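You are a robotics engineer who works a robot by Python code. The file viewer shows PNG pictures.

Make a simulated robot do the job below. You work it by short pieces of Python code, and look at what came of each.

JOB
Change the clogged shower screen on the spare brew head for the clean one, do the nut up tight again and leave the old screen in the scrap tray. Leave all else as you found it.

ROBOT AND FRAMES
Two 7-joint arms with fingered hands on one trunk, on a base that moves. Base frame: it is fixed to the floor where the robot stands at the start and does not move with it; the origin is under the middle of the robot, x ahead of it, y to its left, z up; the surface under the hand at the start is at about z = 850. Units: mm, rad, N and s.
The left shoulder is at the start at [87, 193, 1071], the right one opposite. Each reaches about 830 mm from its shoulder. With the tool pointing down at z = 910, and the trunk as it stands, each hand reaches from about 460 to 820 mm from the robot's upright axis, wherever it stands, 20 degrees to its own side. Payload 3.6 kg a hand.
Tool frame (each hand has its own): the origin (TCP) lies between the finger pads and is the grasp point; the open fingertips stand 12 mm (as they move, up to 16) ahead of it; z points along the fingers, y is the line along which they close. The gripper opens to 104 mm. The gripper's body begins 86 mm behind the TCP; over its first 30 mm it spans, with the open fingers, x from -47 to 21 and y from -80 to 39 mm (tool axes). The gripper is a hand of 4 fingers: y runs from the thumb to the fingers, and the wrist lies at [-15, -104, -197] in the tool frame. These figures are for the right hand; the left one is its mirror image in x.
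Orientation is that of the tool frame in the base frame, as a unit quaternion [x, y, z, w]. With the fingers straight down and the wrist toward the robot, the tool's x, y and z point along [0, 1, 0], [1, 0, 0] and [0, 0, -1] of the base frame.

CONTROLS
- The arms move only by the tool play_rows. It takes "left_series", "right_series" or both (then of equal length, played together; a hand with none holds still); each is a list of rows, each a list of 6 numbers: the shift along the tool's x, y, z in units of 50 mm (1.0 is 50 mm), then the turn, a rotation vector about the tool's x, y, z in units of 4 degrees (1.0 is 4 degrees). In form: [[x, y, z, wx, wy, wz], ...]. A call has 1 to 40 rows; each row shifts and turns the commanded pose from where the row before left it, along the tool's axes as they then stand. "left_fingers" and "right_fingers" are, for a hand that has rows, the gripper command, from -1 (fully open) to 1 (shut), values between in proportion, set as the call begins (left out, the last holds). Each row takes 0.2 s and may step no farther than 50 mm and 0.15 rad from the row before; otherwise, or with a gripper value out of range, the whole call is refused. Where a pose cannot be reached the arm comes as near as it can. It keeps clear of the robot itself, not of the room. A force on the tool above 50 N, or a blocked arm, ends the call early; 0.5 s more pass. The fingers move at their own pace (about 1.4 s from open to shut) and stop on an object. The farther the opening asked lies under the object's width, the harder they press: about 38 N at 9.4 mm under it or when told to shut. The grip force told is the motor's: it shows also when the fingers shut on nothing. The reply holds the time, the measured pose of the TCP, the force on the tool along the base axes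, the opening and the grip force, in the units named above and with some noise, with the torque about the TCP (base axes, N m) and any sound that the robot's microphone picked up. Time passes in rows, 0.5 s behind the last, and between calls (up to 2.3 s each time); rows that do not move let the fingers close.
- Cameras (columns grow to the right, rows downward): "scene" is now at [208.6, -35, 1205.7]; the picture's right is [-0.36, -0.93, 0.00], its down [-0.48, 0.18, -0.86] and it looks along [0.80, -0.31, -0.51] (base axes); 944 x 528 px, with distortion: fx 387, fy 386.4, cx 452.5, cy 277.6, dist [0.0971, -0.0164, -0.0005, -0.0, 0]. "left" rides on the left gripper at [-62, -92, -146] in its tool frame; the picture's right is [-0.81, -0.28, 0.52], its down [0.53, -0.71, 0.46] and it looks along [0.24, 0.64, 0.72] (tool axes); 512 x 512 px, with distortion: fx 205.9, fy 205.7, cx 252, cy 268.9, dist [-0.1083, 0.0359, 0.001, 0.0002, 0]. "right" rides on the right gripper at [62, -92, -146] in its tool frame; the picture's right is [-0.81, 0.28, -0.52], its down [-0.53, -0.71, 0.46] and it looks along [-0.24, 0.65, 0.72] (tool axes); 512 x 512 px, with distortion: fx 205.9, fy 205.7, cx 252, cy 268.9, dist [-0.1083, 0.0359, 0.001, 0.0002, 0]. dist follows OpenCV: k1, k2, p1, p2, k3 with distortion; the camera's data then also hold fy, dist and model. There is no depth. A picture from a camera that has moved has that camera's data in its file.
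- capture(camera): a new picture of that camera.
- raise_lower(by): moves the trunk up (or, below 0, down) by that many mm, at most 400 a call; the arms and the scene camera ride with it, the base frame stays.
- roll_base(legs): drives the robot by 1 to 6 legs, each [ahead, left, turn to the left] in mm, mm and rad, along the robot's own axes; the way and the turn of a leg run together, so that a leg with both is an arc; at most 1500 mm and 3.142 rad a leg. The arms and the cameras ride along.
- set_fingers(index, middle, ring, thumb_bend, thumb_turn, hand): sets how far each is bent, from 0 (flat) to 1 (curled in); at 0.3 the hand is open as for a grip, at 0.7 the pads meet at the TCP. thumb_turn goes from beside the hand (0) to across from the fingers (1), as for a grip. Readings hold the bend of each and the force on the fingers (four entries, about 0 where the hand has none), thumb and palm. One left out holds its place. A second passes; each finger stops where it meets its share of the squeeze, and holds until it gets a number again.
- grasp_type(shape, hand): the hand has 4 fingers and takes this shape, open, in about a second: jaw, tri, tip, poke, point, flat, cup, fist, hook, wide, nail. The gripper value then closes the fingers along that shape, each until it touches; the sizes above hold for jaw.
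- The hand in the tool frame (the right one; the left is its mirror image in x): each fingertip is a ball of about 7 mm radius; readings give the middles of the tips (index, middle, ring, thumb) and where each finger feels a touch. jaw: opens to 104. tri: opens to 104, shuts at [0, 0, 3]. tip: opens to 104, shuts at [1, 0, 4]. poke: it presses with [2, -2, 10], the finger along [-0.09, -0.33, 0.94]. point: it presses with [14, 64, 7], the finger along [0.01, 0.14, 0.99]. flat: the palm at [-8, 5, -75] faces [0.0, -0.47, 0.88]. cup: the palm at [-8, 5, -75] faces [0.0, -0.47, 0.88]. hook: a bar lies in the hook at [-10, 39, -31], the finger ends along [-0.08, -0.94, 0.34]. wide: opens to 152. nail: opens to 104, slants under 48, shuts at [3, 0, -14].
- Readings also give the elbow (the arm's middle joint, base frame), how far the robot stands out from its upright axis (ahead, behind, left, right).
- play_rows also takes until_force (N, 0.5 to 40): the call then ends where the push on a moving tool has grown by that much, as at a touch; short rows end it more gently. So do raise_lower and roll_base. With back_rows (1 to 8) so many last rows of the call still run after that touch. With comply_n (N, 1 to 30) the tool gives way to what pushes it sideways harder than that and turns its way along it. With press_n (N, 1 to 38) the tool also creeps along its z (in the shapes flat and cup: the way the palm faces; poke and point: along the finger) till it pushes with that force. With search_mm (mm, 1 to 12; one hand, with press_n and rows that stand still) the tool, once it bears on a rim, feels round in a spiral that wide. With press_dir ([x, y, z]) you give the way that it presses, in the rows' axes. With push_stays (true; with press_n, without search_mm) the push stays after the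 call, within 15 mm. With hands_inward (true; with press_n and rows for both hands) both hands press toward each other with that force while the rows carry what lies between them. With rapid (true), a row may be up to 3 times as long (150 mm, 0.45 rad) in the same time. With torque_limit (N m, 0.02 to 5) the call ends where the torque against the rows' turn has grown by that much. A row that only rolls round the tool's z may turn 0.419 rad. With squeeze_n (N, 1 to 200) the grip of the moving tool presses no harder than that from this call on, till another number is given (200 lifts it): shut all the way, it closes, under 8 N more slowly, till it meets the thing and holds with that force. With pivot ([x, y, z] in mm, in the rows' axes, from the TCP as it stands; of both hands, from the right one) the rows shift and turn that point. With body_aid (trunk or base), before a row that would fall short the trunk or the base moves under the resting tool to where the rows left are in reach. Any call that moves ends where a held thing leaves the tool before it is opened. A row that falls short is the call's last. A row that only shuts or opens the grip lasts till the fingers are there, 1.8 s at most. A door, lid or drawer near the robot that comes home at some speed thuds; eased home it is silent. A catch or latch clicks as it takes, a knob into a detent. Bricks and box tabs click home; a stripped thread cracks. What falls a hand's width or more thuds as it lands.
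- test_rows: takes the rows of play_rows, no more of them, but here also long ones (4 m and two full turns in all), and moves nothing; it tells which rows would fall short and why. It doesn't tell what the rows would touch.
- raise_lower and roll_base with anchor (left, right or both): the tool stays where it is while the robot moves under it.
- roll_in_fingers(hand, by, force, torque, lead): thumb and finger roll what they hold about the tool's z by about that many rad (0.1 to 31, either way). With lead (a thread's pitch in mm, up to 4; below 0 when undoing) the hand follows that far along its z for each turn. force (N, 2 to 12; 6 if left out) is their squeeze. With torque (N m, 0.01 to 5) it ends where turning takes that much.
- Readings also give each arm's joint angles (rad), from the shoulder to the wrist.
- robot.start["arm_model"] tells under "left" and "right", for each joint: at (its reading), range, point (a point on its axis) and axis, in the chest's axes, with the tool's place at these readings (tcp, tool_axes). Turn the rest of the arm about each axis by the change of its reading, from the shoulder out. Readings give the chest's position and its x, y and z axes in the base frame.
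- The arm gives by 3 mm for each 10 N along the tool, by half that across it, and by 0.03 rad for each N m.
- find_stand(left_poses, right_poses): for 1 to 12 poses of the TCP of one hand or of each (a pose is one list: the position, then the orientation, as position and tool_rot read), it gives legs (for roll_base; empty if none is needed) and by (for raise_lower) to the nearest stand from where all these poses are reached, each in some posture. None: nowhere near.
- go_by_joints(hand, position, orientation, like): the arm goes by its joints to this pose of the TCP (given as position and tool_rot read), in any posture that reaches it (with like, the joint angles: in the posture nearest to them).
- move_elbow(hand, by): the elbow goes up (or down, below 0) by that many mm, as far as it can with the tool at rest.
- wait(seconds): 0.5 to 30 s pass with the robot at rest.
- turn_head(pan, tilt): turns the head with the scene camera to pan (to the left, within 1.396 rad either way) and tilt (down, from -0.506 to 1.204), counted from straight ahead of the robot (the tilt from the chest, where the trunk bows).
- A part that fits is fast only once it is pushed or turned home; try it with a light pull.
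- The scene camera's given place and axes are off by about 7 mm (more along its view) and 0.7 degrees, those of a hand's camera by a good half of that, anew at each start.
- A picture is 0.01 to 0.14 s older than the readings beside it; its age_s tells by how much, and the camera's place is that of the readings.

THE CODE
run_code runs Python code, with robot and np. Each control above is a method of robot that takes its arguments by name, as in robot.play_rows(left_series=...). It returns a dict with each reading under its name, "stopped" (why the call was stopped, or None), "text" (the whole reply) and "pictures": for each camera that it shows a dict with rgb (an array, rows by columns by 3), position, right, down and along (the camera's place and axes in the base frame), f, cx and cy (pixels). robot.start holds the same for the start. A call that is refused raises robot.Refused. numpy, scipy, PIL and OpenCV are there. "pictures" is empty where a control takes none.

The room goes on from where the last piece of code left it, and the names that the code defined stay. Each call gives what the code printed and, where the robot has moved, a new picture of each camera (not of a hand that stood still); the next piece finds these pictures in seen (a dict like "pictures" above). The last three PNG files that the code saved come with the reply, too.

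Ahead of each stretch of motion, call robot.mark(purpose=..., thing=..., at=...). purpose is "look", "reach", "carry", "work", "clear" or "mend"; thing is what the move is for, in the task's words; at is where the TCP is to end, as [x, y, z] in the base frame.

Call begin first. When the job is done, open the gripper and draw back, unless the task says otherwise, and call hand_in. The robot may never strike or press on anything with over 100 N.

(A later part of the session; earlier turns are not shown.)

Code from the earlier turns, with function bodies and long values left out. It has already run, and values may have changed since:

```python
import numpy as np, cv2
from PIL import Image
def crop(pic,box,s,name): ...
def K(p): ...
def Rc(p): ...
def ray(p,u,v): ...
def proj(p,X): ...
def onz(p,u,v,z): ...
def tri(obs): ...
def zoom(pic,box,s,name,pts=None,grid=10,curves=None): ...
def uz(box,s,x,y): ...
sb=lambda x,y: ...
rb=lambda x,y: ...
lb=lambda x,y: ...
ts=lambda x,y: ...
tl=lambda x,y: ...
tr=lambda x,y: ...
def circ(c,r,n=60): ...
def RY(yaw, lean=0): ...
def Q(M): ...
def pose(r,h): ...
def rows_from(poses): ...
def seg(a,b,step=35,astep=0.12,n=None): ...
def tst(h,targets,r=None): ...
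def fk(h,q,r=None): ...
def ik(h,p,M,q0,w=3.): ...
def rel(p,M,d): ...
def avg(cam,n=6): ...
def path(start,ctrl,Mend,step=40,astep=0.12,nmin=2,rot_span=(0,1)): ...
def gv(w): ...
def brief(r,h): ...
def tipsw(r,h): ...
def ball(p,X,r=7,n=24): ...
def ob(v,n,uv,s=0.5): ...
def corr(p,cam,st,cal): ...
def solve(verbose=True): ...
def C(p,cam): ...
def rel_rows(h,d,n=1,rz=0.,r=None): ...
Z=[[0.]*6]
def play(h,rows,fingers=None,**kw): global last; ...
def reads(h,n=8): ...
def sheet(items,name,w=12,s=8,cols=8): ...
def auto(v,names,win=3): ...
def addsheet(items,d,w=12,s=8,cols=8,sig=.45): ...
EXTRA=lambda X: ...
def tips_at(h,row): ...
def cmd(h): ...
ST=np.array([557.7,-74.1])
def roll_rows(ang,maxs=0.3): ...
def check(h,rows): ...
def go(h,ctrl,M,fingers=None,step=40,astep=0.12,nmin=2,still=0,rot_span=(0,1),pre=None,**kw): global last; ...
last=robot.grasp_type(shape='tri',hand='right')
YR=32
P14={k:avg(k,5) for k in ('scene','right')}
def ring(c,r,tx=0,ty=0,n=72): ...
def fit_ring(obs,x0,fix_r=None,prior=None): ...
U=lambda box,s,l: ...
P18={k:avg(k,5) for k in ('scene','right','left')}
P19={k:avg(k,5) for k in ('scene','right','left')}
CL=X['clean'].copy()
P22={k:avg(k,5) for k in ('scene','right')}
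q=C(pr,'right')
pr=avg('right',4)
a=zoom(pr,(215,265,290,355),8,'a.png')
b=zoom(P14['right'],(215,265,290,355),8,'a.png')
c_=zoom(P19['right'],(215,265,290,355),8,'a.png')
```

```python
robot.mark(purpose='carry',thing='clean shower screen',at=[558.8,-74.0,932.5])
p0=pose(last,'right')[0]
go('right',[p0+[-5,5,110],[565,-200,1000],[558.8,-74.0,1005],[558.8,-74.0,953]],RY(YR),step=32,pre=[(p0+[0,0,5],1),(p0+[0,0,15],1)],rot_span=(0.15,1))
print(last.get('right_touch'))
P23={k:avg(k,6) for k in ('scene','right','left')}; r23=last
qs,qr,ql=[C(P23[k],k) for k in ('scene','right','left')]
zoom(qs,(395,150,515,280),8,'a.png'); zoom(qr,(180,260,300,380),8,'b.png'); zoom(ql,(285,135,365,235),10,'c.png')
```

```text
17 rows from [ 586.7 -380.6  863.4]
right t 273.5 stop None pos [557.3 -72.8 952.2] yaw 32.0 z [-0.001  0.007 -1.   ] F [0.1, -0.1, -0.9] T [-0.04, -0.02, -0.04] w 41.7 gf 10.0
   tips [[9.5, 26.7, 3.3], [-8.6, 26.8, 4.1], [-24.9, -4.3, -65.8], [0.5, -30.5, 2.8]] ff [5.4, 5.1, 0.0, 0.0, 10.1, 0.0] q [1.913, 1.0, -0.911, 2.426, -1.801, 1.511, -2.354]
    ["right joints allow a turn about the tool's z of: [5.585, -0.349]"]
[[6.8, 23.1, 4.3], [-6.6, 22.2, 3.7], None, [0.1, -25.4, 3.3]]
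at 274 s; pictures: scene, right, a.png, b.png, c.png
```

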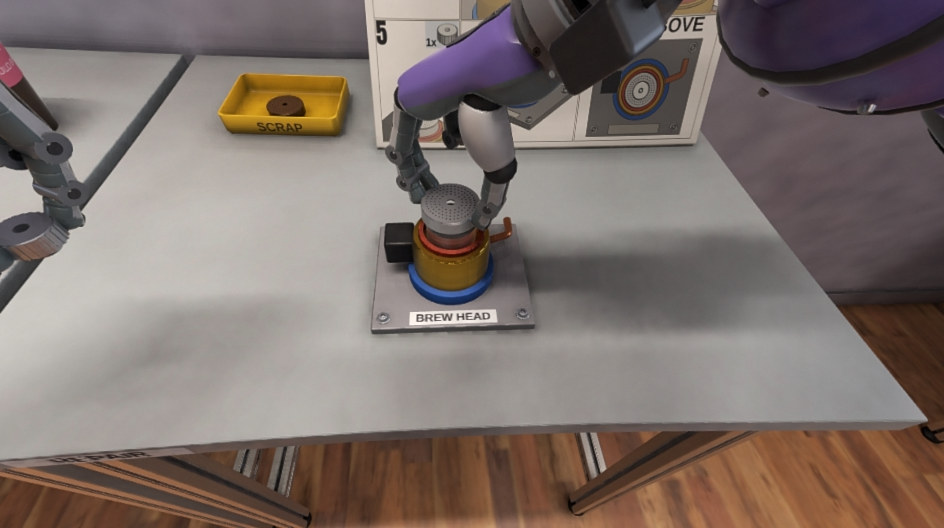

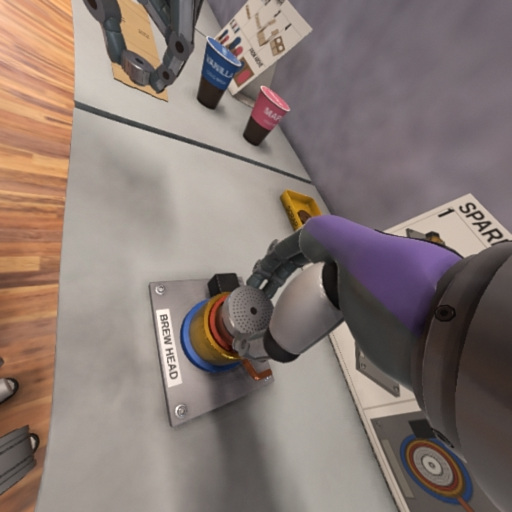

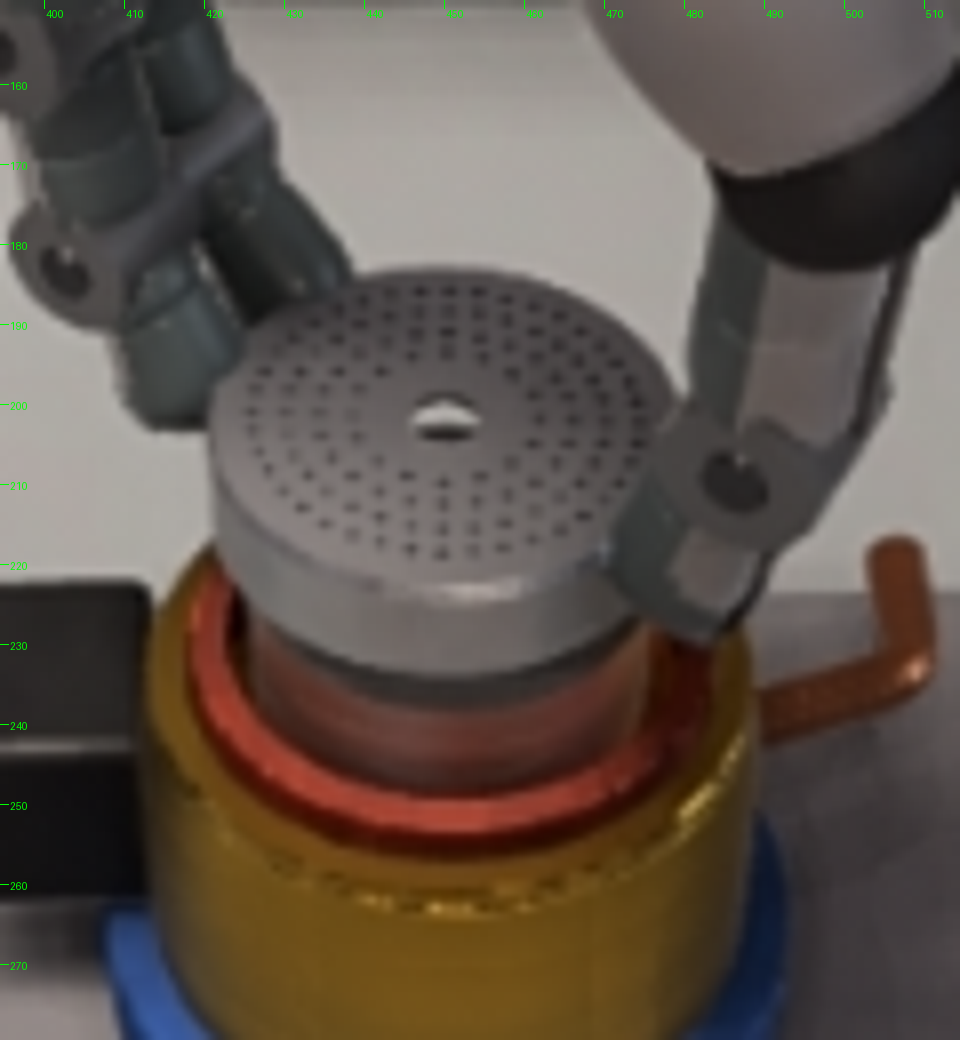

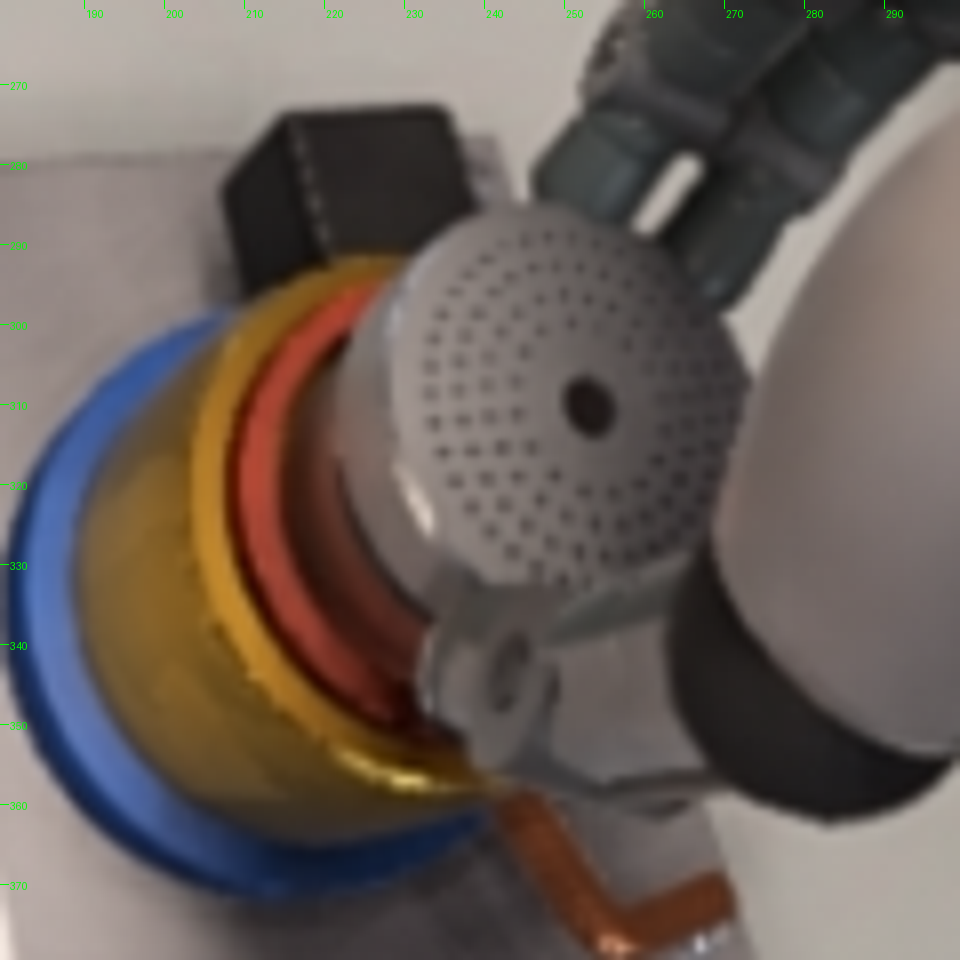

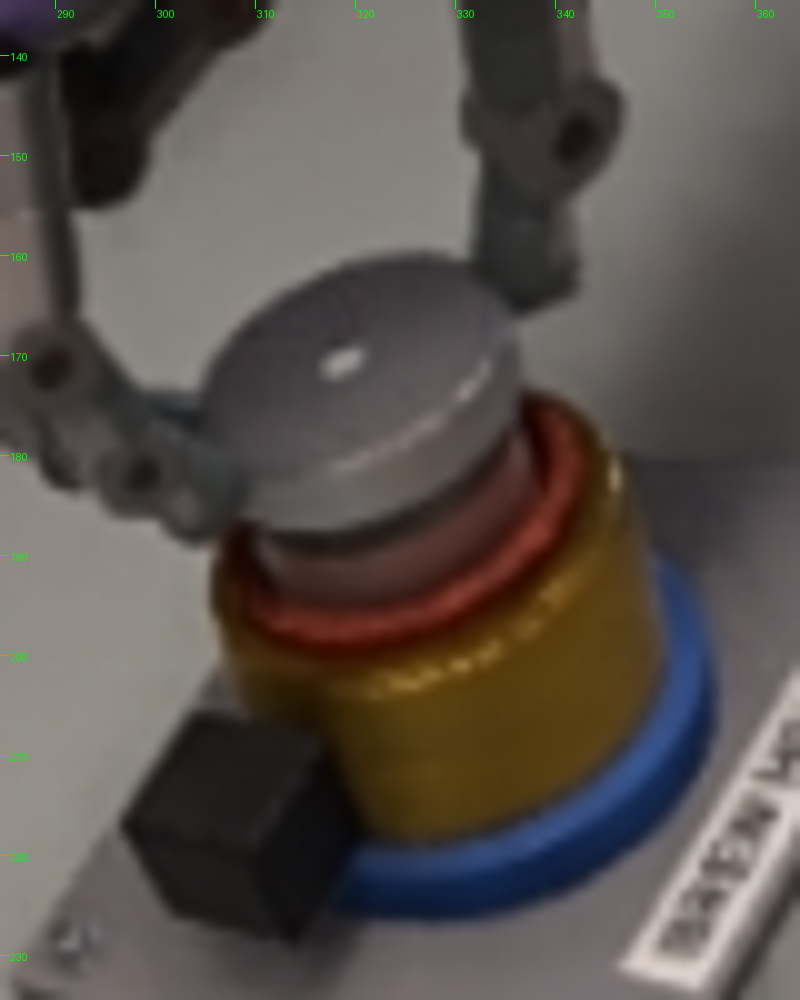

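```python
obsH=[(qs,*uz((395,150),8,445,417)),(qr,*uz((180,260),8,589,407)),(ql,*uz((285,135),10,342,361))]
H,e=tri(obsH); print(H.round(2),np.round(e,2)); 
for i,j in ((0,1),(0,2),(1,2)): print(tri([obsH[i],obsH[j]]))
stat=[(913,29.7),(919.6,28.7),(928.5,22)]
zoom(qs,(395,150,515,280),8,'a.png',curves=[proj(qs,circ([*ST,z],r)) for z,r in stat]+[proj(qs,circ(H,23.7)),proj(qs,circ(H-[0,0,12],23.7))],pts=proj(qs,[*ST,H[2]]))
zoom(qr,(180,260,300,380),8,'b.png',curves=[proj(qr,circ([*ST,z],r)) for z,r in stat]+[proj(qr,circ(H,23.7)),proj(qr,circ(H-[0,0,12],23.7))],pts=proj(qr,[*ST,H[2]]))
zoom(ql,(285,135,365,235),10,'c.png',curves=[proj(ql,circ([*ST,z],r)) for z,r in stat]+[proj(ql,circ(H,23.7)),proj(ql,circ(H-[0,0,12],23.7))],pts=proj(ql,[*ST,H[2]]))
```

```text
[558.13 -73.92 950.8 ] [1.01 0.54 0.54]
(array([561.44824452, -74.57803181, 946.79672717]), [np.float64(0.02281527281186232), np.float64(0.022815272811876036)])
(array([557.4046638 , -72.98584581, 951.53594424]), [np.float64(0.6455565781172962), np.float64(0.6455565781173473)])
(array([558.24411769, -74.42327091, 951.05331553]), [np.float64(0.04116723415026892), np.float64(0.041167234150011923)])
at 274 s; pictures: a.png, b.png, c.png
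```

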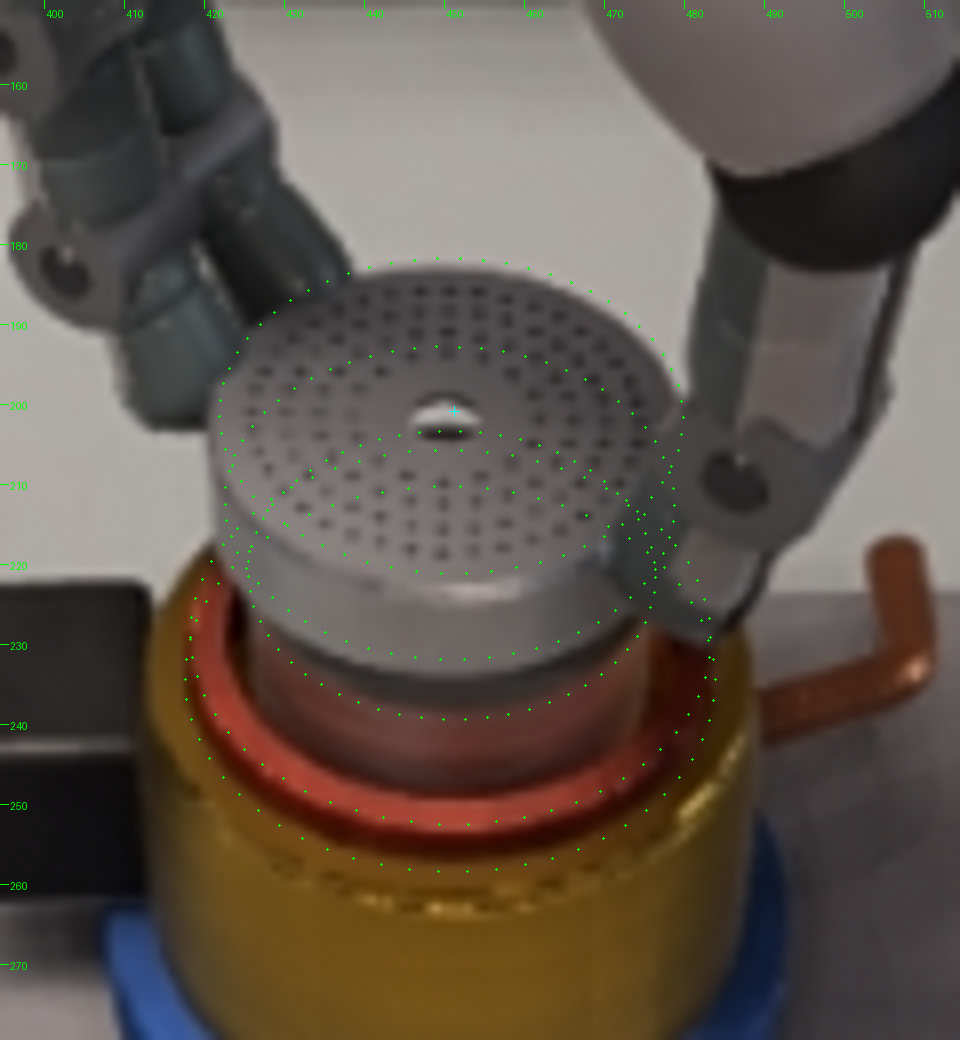

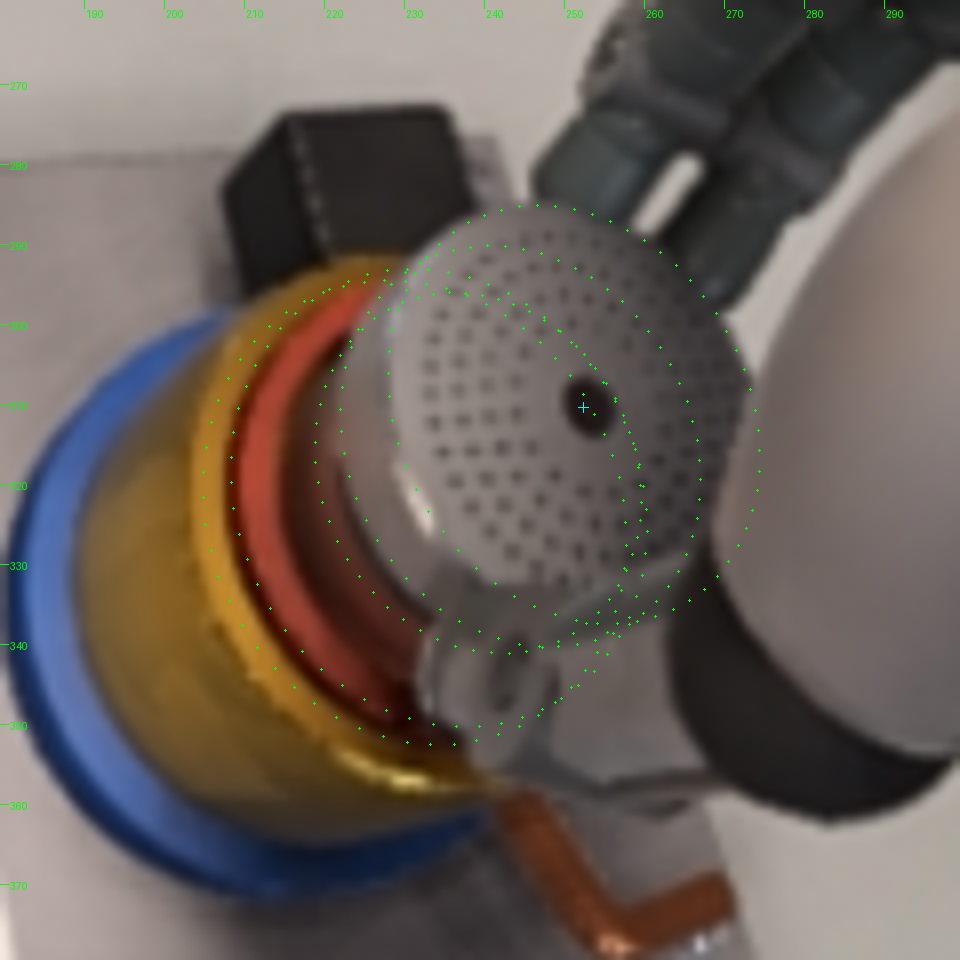

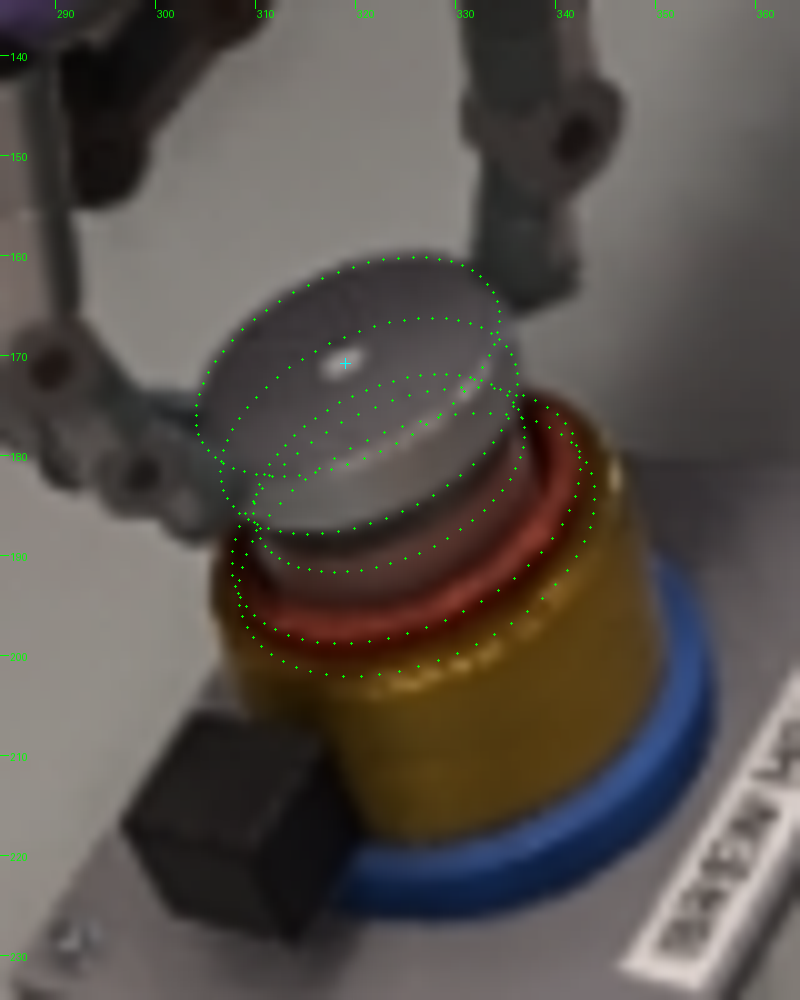

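```python
rows=rel_rows('right',[-0.1,-0.5,-4],1)
for d in (3.5,3,3,3,2.5,2,1.5,1.5,1): rows+=rel_rows('right',[0,0,-d],1)
play('right',rows,until_force=3); print(last.get('right_touch'))
P24={k:avg(k,5) for k in ('scene','right','left')}; r24=last
q=C(P24['scene'],'scene'); zoom(q,(395,170,515,280),8,'a.png',curves=[proj(q,circ([*ST,930],23.7))])
zoom(P24['right'],(190,250,300,370),8,'b.png'); zoom(P24['left'],(285,145,365,235),10,'c.png')
```

```text
right t 276.0 stop stopped in row 10 (right hand): the force on the tool changed by as much as was asked; the commanded pose now lies on the row's line, as far along as the tool got pos [558.8 -74.9 932. ] yaw 32.0 z [ 0.001  0.006 -1.   ] F [-0.4, -0.8, 0.6] T [-0.02, 0.06, -0.03] w 41.4 gf 10.2
   tips [[10.3, 26.9, 3.9], [-8.6, 26.8, 4.1], [-24.9, -4.3, -65.8], [0.5, -30.5, 2.8]] ff [4.7, 5.5, 0.0, 0.1, 10.4, 0.0] q [1.855, 1.021, -0.934, 2.443, -1.864, 1.47, -2.361]
    ["right joints allow a turn about the tool's z of: [5.585, -0.349]", "stopped in row 10 (right hand): the force on the tool changed by as much as was asked; the commanded pose now lies on the row's line, as far along as the tool got"]
[[7.7, 23.0, 4.2], [-7.3, 22.0, 4.1], None, [-0.1, -25.5, 3.5]]
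at 276 s; pictures: scene, right, a.png, b.png, c.png
```

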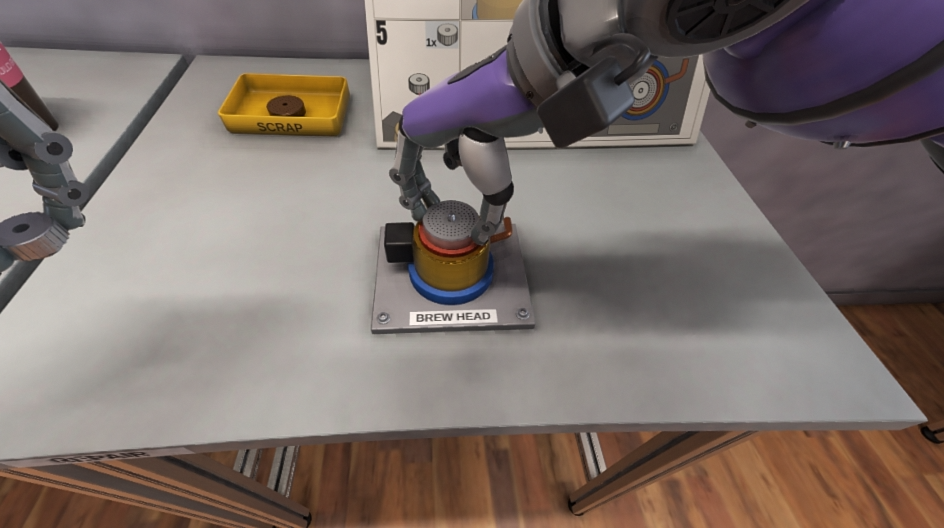

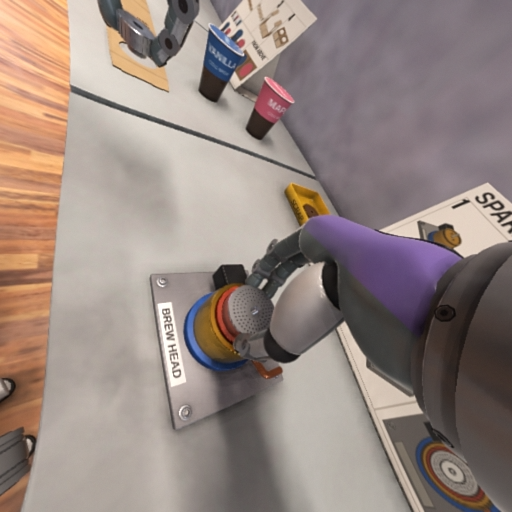

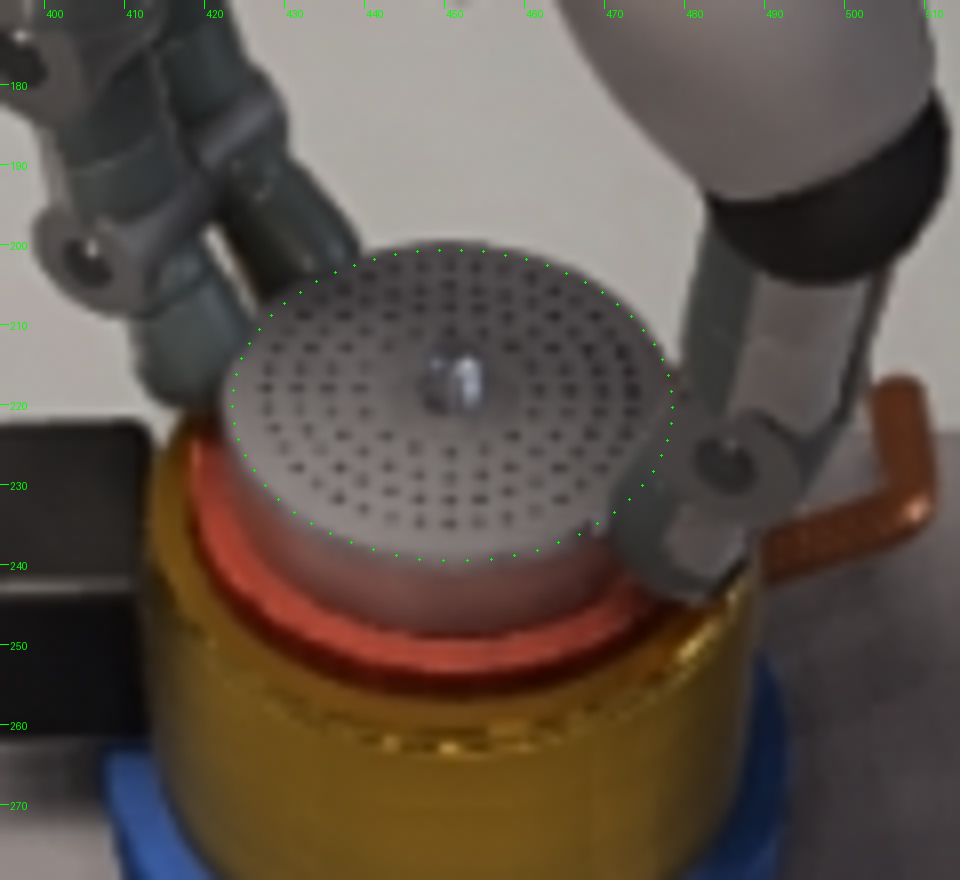

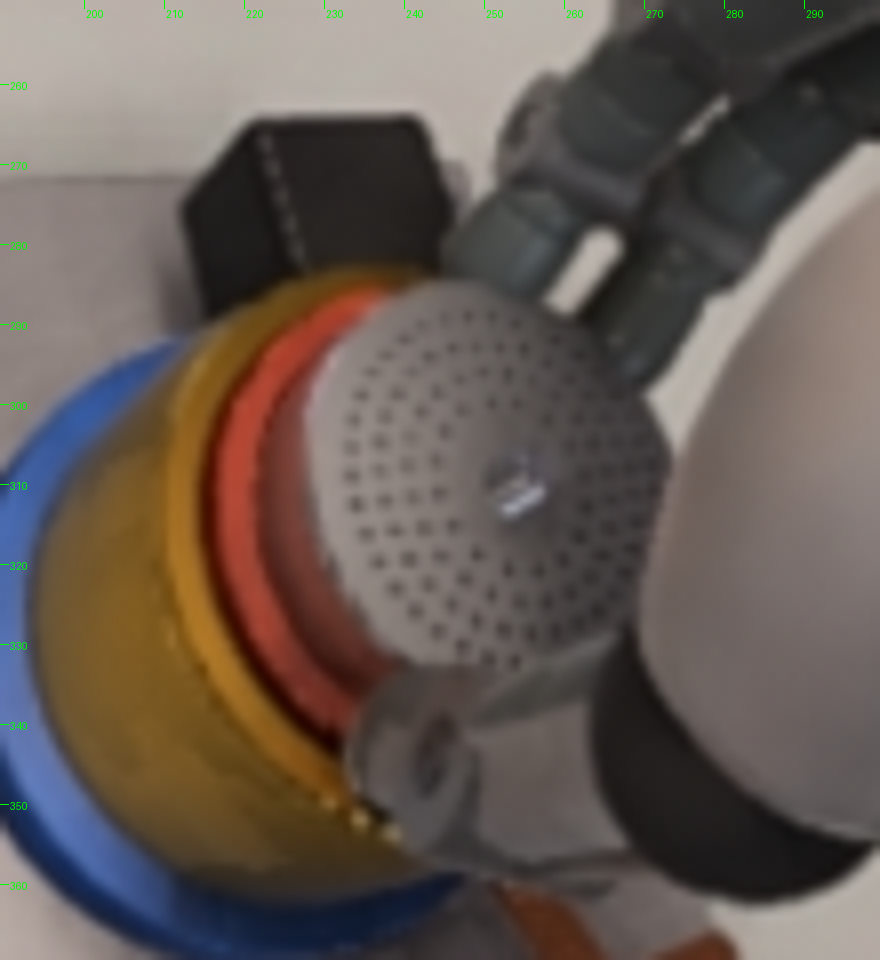

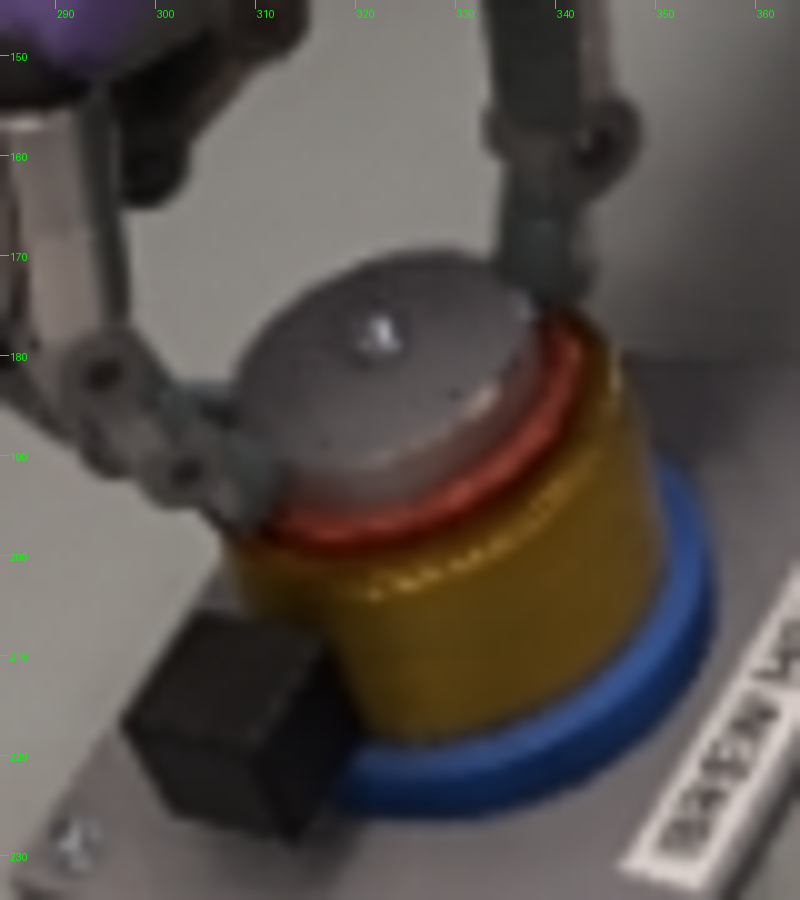

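```python
def campose(h,p,M):
    q=dict(P24[h]); pr_,Mr=pose(r24,h); Rrel=M@Mr.T
    q['position']=p+Rrel@(np.array(q['position'])-pr_)
    for k in ('right','down','along'): q[k]=Rrel@np.array(q[k])
    return q
stR=cmd('right'); stL=cmd('left')
for tg,y in (([570,-300,985],15),([560,-290,985],20),([550,-300,990],10)):
    print(tg,y,proj(campose('right',np.array(tg,float),RY(y)),[*ST,940]),ik('right',np.array(tg,float),RY(y),np.array(last['right_joint angles']))[0].round(2))
tgR=[560,-295,985]
psR=[stR]+[stR]*2+seg(stR,(stR[0]+[0,0,6],stR[1]),n=1); psR+=seg(psR[-1],(stR[0]+[0,0,18],stR[1]),n=1)
psR+=path(psR[-1],[stR[0]+[0,0,70],[560,-200,990],tgR],RY(14),step=36)[1:]
psL=path(stL,[[556,30,1010],[*ST,1000],[*ST,957]],RY(15),step=30,rot_span=(0,.95))
k=8
psL=[stL]*k+psL; psR=psR+[psR[-1]]*(len(psL)-len(psR))
print(len(psL),len(psR),[int(np.linalg.norm(a[0]-b[0])) for a,b in zip(psL,psR)])
print(robot.test_rows(left_series=rows_from(psL),right_series=rows_from(psR))['text'])
print(check('left',rows_from(psL)+roll_rows(np.radians(150))))
```

```text
[570, -300, 985] 15 [[ 62.35351298 173.48822006]] [ 1.94  1.64 -0.92  2.16 -1.51  1.28 -2.84]
[560, -290, 985] 20 [[ 98.08868082 173.92631326]] [ 1.95  1.66 -0.93  2.18 -1.45  1.27 -2.92]
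[550, -300, 990] 10 [[ 63.69201035 177.49674243]] [ 1.98  1.7  -0.93  2.24 -1.52  1.31 -2.73]
22 22 [251, 251, 251, 249, 246, 248, 265, 292, 325, 347, 364, 374, 376, 369, 344, 319, 294, 271, 250, 233, 224, 222]
every row is in reach
left fingertips at the last pose, as now bent (base frame): [[574.0, -70.0, 954.0], [552.0, -67.0, 1016.0], [547.0, -51.0, 1024.0], [541.0, -79.0, 955.0]]
right fingertips at the last pose, as now bent (base frame): [[583.0, -278.0, 981.0], [588.0, -297.0, 981.0], [562.0, -320.0, 1051.0], [530.0, -302.0, 982.0]]
left hand would fall short: row 18, 19, 20, 21, 22, 23, 24 (row 18: the arm would meet the other arm; short by 14.0 mm and 0.07 rad; another posture of the arm reaches the last pose; with body_aid the robot looks for a place from which the rows are in reach)
left fingertips at the last pose, as now bent (base frame): [[545.0, -86.0, 954.0], [565.0, -78.0, 1016.0], [578.0, -89.0, 1024.0], [569.0, -62.0, 955.0]]
False
at 276 s; pictures: scene
```

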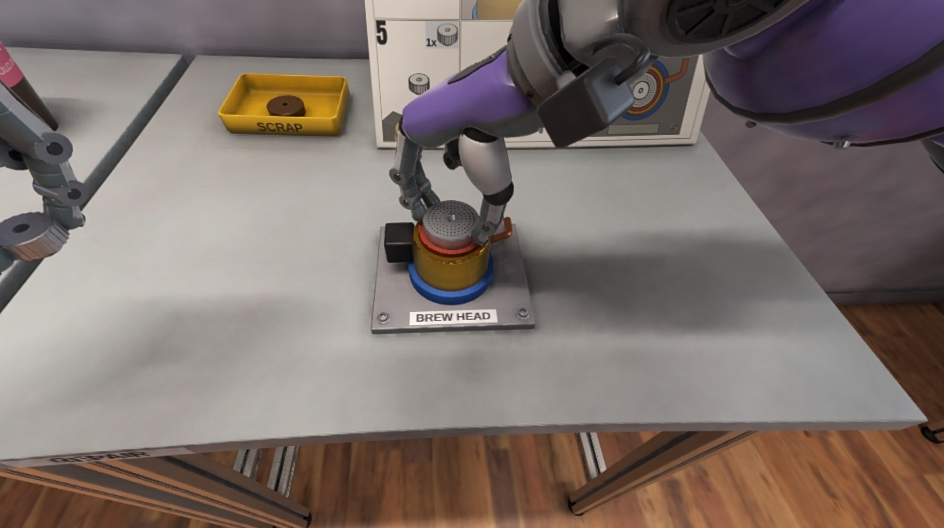

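```python
robot.mark(purpose='clear',thing='clean shower screen (seated)',at=[560,-310,985])
play('right',Z*2+rel_rows('right',[0,0,6],1)+rel_rows('right',[0,0,12],1)+rel_rows('right',[0,0,14],1),fingers=gv(60))
stR=cmd('right'); tgR=[560,-310,990]
psR=path(stR,[stR[0]+[0,-30,30],[560,-200,990],tgR],RY(13),step=36)
psL=path(stL,[[556,30,1010],[*ST,1000],[*ST,957]],RY(15),step=30,rot_span=(0,.95))
psL=[stL]*2+psL; psR=psR+[psR[-1]]*(len(psL)-len(psR))
print([int(np.linalg.norm(a[0]-b[0])) for a,b in zip(psL,psR)])
a=dict(left_series=rows_from(psL),right_series=rows_from(psR))
t=robot.test_rows(**a)['text']; print(t[:200])
if t.startswith('every'):
    robot.mark(purpose='carry',thing='nut',at=[*ST,949])
    last=robot.play_rows(**a); brief(last,'left'); brief(last,'right'); print(last['left_touch'])
    P25={k:avg(k,6) for k in ('scene','right','left')}; r25=last
    qs,qr,ql=[C(P25[k],k) for k in ('scene','right','left')]
    cv=lambda q:[proj(q,circ([*ST,930],23.7)),proj(q,circ([*ST,959.9],12.5)),proj(q,circ([*ST,947.9],12.5))]
    zoom(qs,(400,160,510,270),9,'a.png',curves=cv(qs))
    u,v=proj(qr,[*ST,942])[0].astype(int); zoom(qr,(max(u-45,0),v-45,max(u-45,0)+90,v+45),11,'b.png',curves=cv(qr))
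    zoom(ql,(220,265,320,365),10,'c.png',curves=cv(ql))
```

```text
right t 278.2 stop None pos [558.9 -73.4 963.3] yaw 31.8 z [-0.004 -0.003 -1.   ] F [0.9, -0.2, 0.2] T [-0.01, -0.06, 0.02] w 59.6 gf 0.1
   tips [[9.5, 37.8, 3.5], [-9.5, 36.5, 3.6], [-24.8, -7.0, -55.9], [0.2, -38.9, 2.6]] ff [0.1, 0.1, 0.0, 0.1, 0.0, 0.0] q [1.941, 0.977, -0.895, 2.403, -1.773, 1.546, -2.358]
    ["right joints allow a turn about the tool's z of: [5.585, -0.524]"]
[243, 255, 277, 294, 311, 326, 337, 343, 342, 334, 309, 286, 265, 248, 239, 238]
every row is in reach
left fingertips at the last pose, as now bent (base frame): [[574.0, -70.0, 954.0], [552.0, -67.0, 1016.0], [547.0, -51.0, 1024.0], [541.0, -79.0, 955.0]]
right fingertips at the
left t 281.7 stop None pos [556.5 -75.2 959.4] yaw 14.7 z [ 0.003  0.    -1.   ] F [0.4, -0.9, -0.1] T [0.02, -0.01, -0.01] w 21.2 gf 11.8
   tips [[0.0, 16.5, 2.7], [8.0, -2.8, -58.2], [24.8, -4.6, -66.3], [-0.9, -16.9, 2.8]] ff [10.9, 0.0, 0.0, 0.0, 10.8, 0.1] q [2.56, -0.042, -1.599, 1.869, 1.386, -1.77, 2.121]
    ["left joints allow a turn about the tool's z of: [4.363, -1.396]", "right joints allow a turn about the tool's z of: [1.047, 0.0]"]
right t 281.7 stop None pos [ 559.7 -311.1  990. ] yaw 12.9 z [-0.     0.003 -1.   ] F [0.6, -0.3, -0.3] T [0.0, -0.02, 0.04] w 59.6 gf 0.1
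   tips [[9.5, 37.8, 3.5], [-9.5, 36.5, 3.6], [-24.8, -7.0, -55.9], [0.2, -38.9, 2.6]] ff [0.0, 0.0, 0.1, 0.0, 0.1, 0.1] q [1.785, 1.709, -0.803, 2.169, -1.484, 1.239, -2.845]
    ["left joints allow a turn about the tool's z of: [4.363, -1.396]", "right joints allow a turn about the tool's z of: [1.047, 0.0]"]
[[-1.0, 11.8, 3.2], None, None, [0.6, -11.5, 3.8]]
at 282 s; pictures: scene, right, left, a.png, b.png, c.png
```

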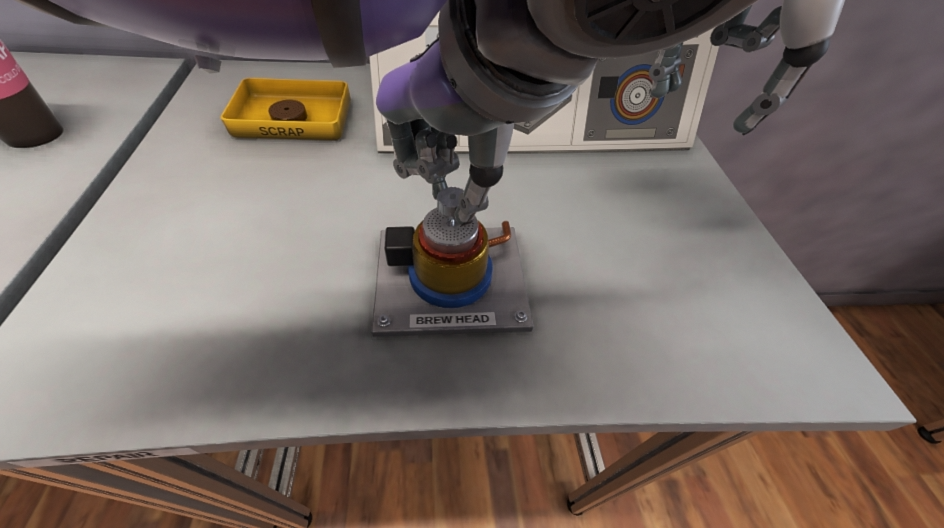

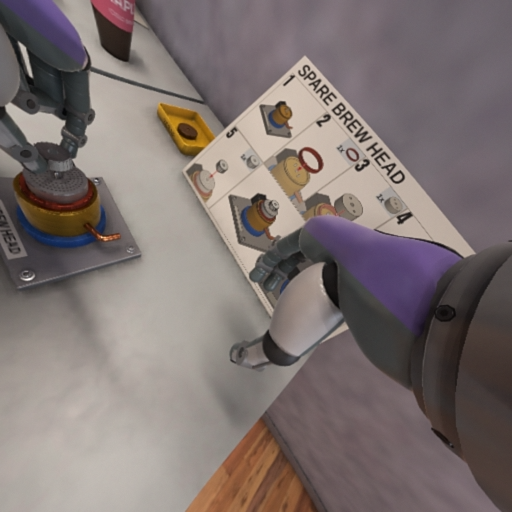

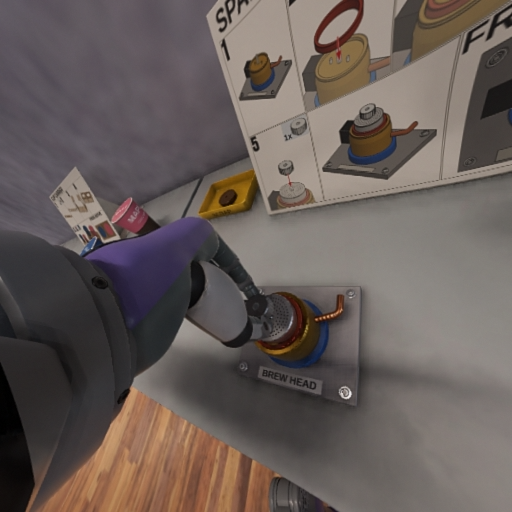

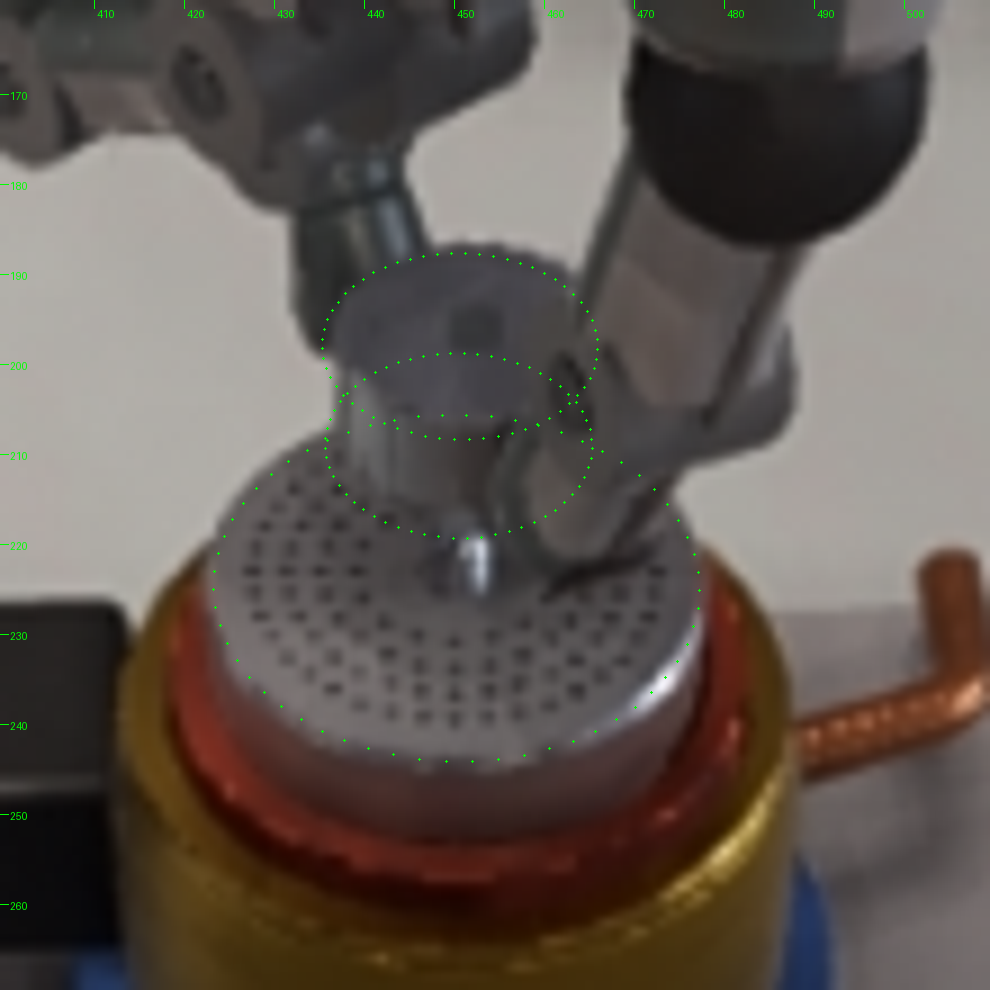

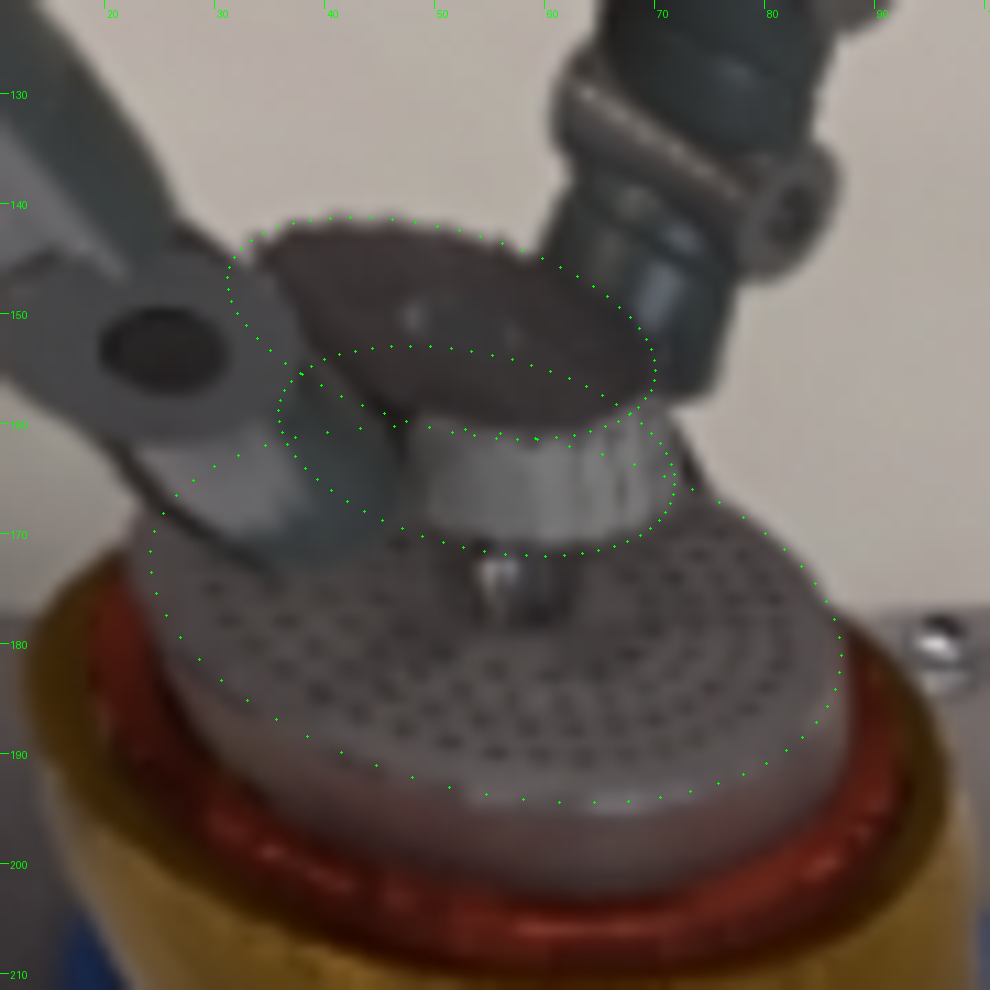

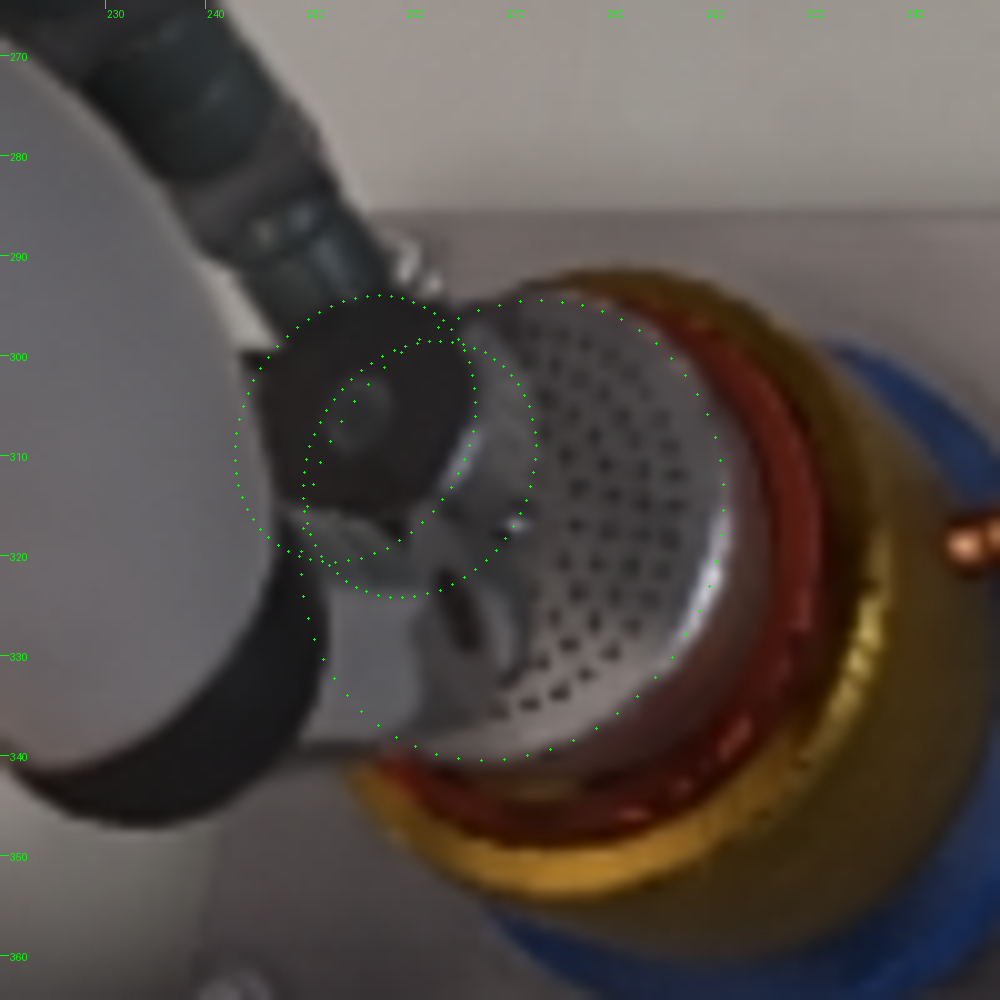

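```python
u,v=proj(qr,[*ST,942])[0].astype(int); bR=(max(u-45,0),v-45)
obsN=[(qs,*uz((400,160),9,476,328)),(qr,*uz(bR,11,458,326)),(ql,*uz((220,265),10,359,414))]
Hn,e=tri(obsN); print(Hn.round(2),np.round(e,2))
for i,j in ((0,1),(0,2),(1,2)): print(tri([obsN[i],obsN[j]]))
# stud tip in the unobstructed pictures
q22=C(P22['scene'],'scene'); print('stud tip',onz(q22,*uz((405,190),10,464,262),935.3), 'stud base',onz(q22,*uz((405,190),10,464,325),928.5))
n_,e=fit_ring([(qs,U((400,160),9,[(345,300),(380,264),(430,246),(480,243),(530,253),(570,277),(380,402),(430,420),(480,423)])),
  (qr,U(bR,11,[(290,226),(350,216),(420,220),(490,238),(440,415),(520,432),(590,428),(640,400)])),
  (ql,U((220,265),10,[(262,360),(290,328),(400,298),(450,318),(474,370),(468,440),(440,490)]))],np.array([*Hn,0.01,0.01,12.3]))
print(n_.round(3),e)
cv=lambda q:[proj(q,ring(n_[:3],n_[5],0,0)),proj(q,ring(n_[:3]-[0,0,11.7],n_[5],0,0))]
zoom(qs,(420,175,490,245),14,'a.png',curves=cv(qs),pts=proj(qs,[[*ST,936],[*ST,930]]))
zoom(qr,(bR[0]+10,bR[1]+10,bR[0]+80,bR[1]+80),14,'b.png',curves=cv(qr),pts=proj(qr,[[*ST,936],[*ST,930]]))
```

```text
[557.49 -75.61 961.49] [0.08 0.34 0.33]
(array([557.26126549, -75.50976695, 961.56057885]), [np.float64(0.14529550450005835), np.float64(0.14529550450018533)])
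(array([557.87210517, -75.65930649, 961.23173255]), [np.float64(0.03915074319703464), np.float64(0.03915074319703318)])
(array([557.14747924, -76.12533123, 962.07810597]), [np.float64(0.29991070520197133), np.float64(0.2999107052021345)])
stud tip [559.04477907 -74.64473133 935.3       ] stud base [558.35071988 -74.45483709 928.5       ]
[557.912 -74.918 960.985  -0.003   0.006  12.161] 0.20021713139379918
at 282 s; pictures: a.png, b.png
```

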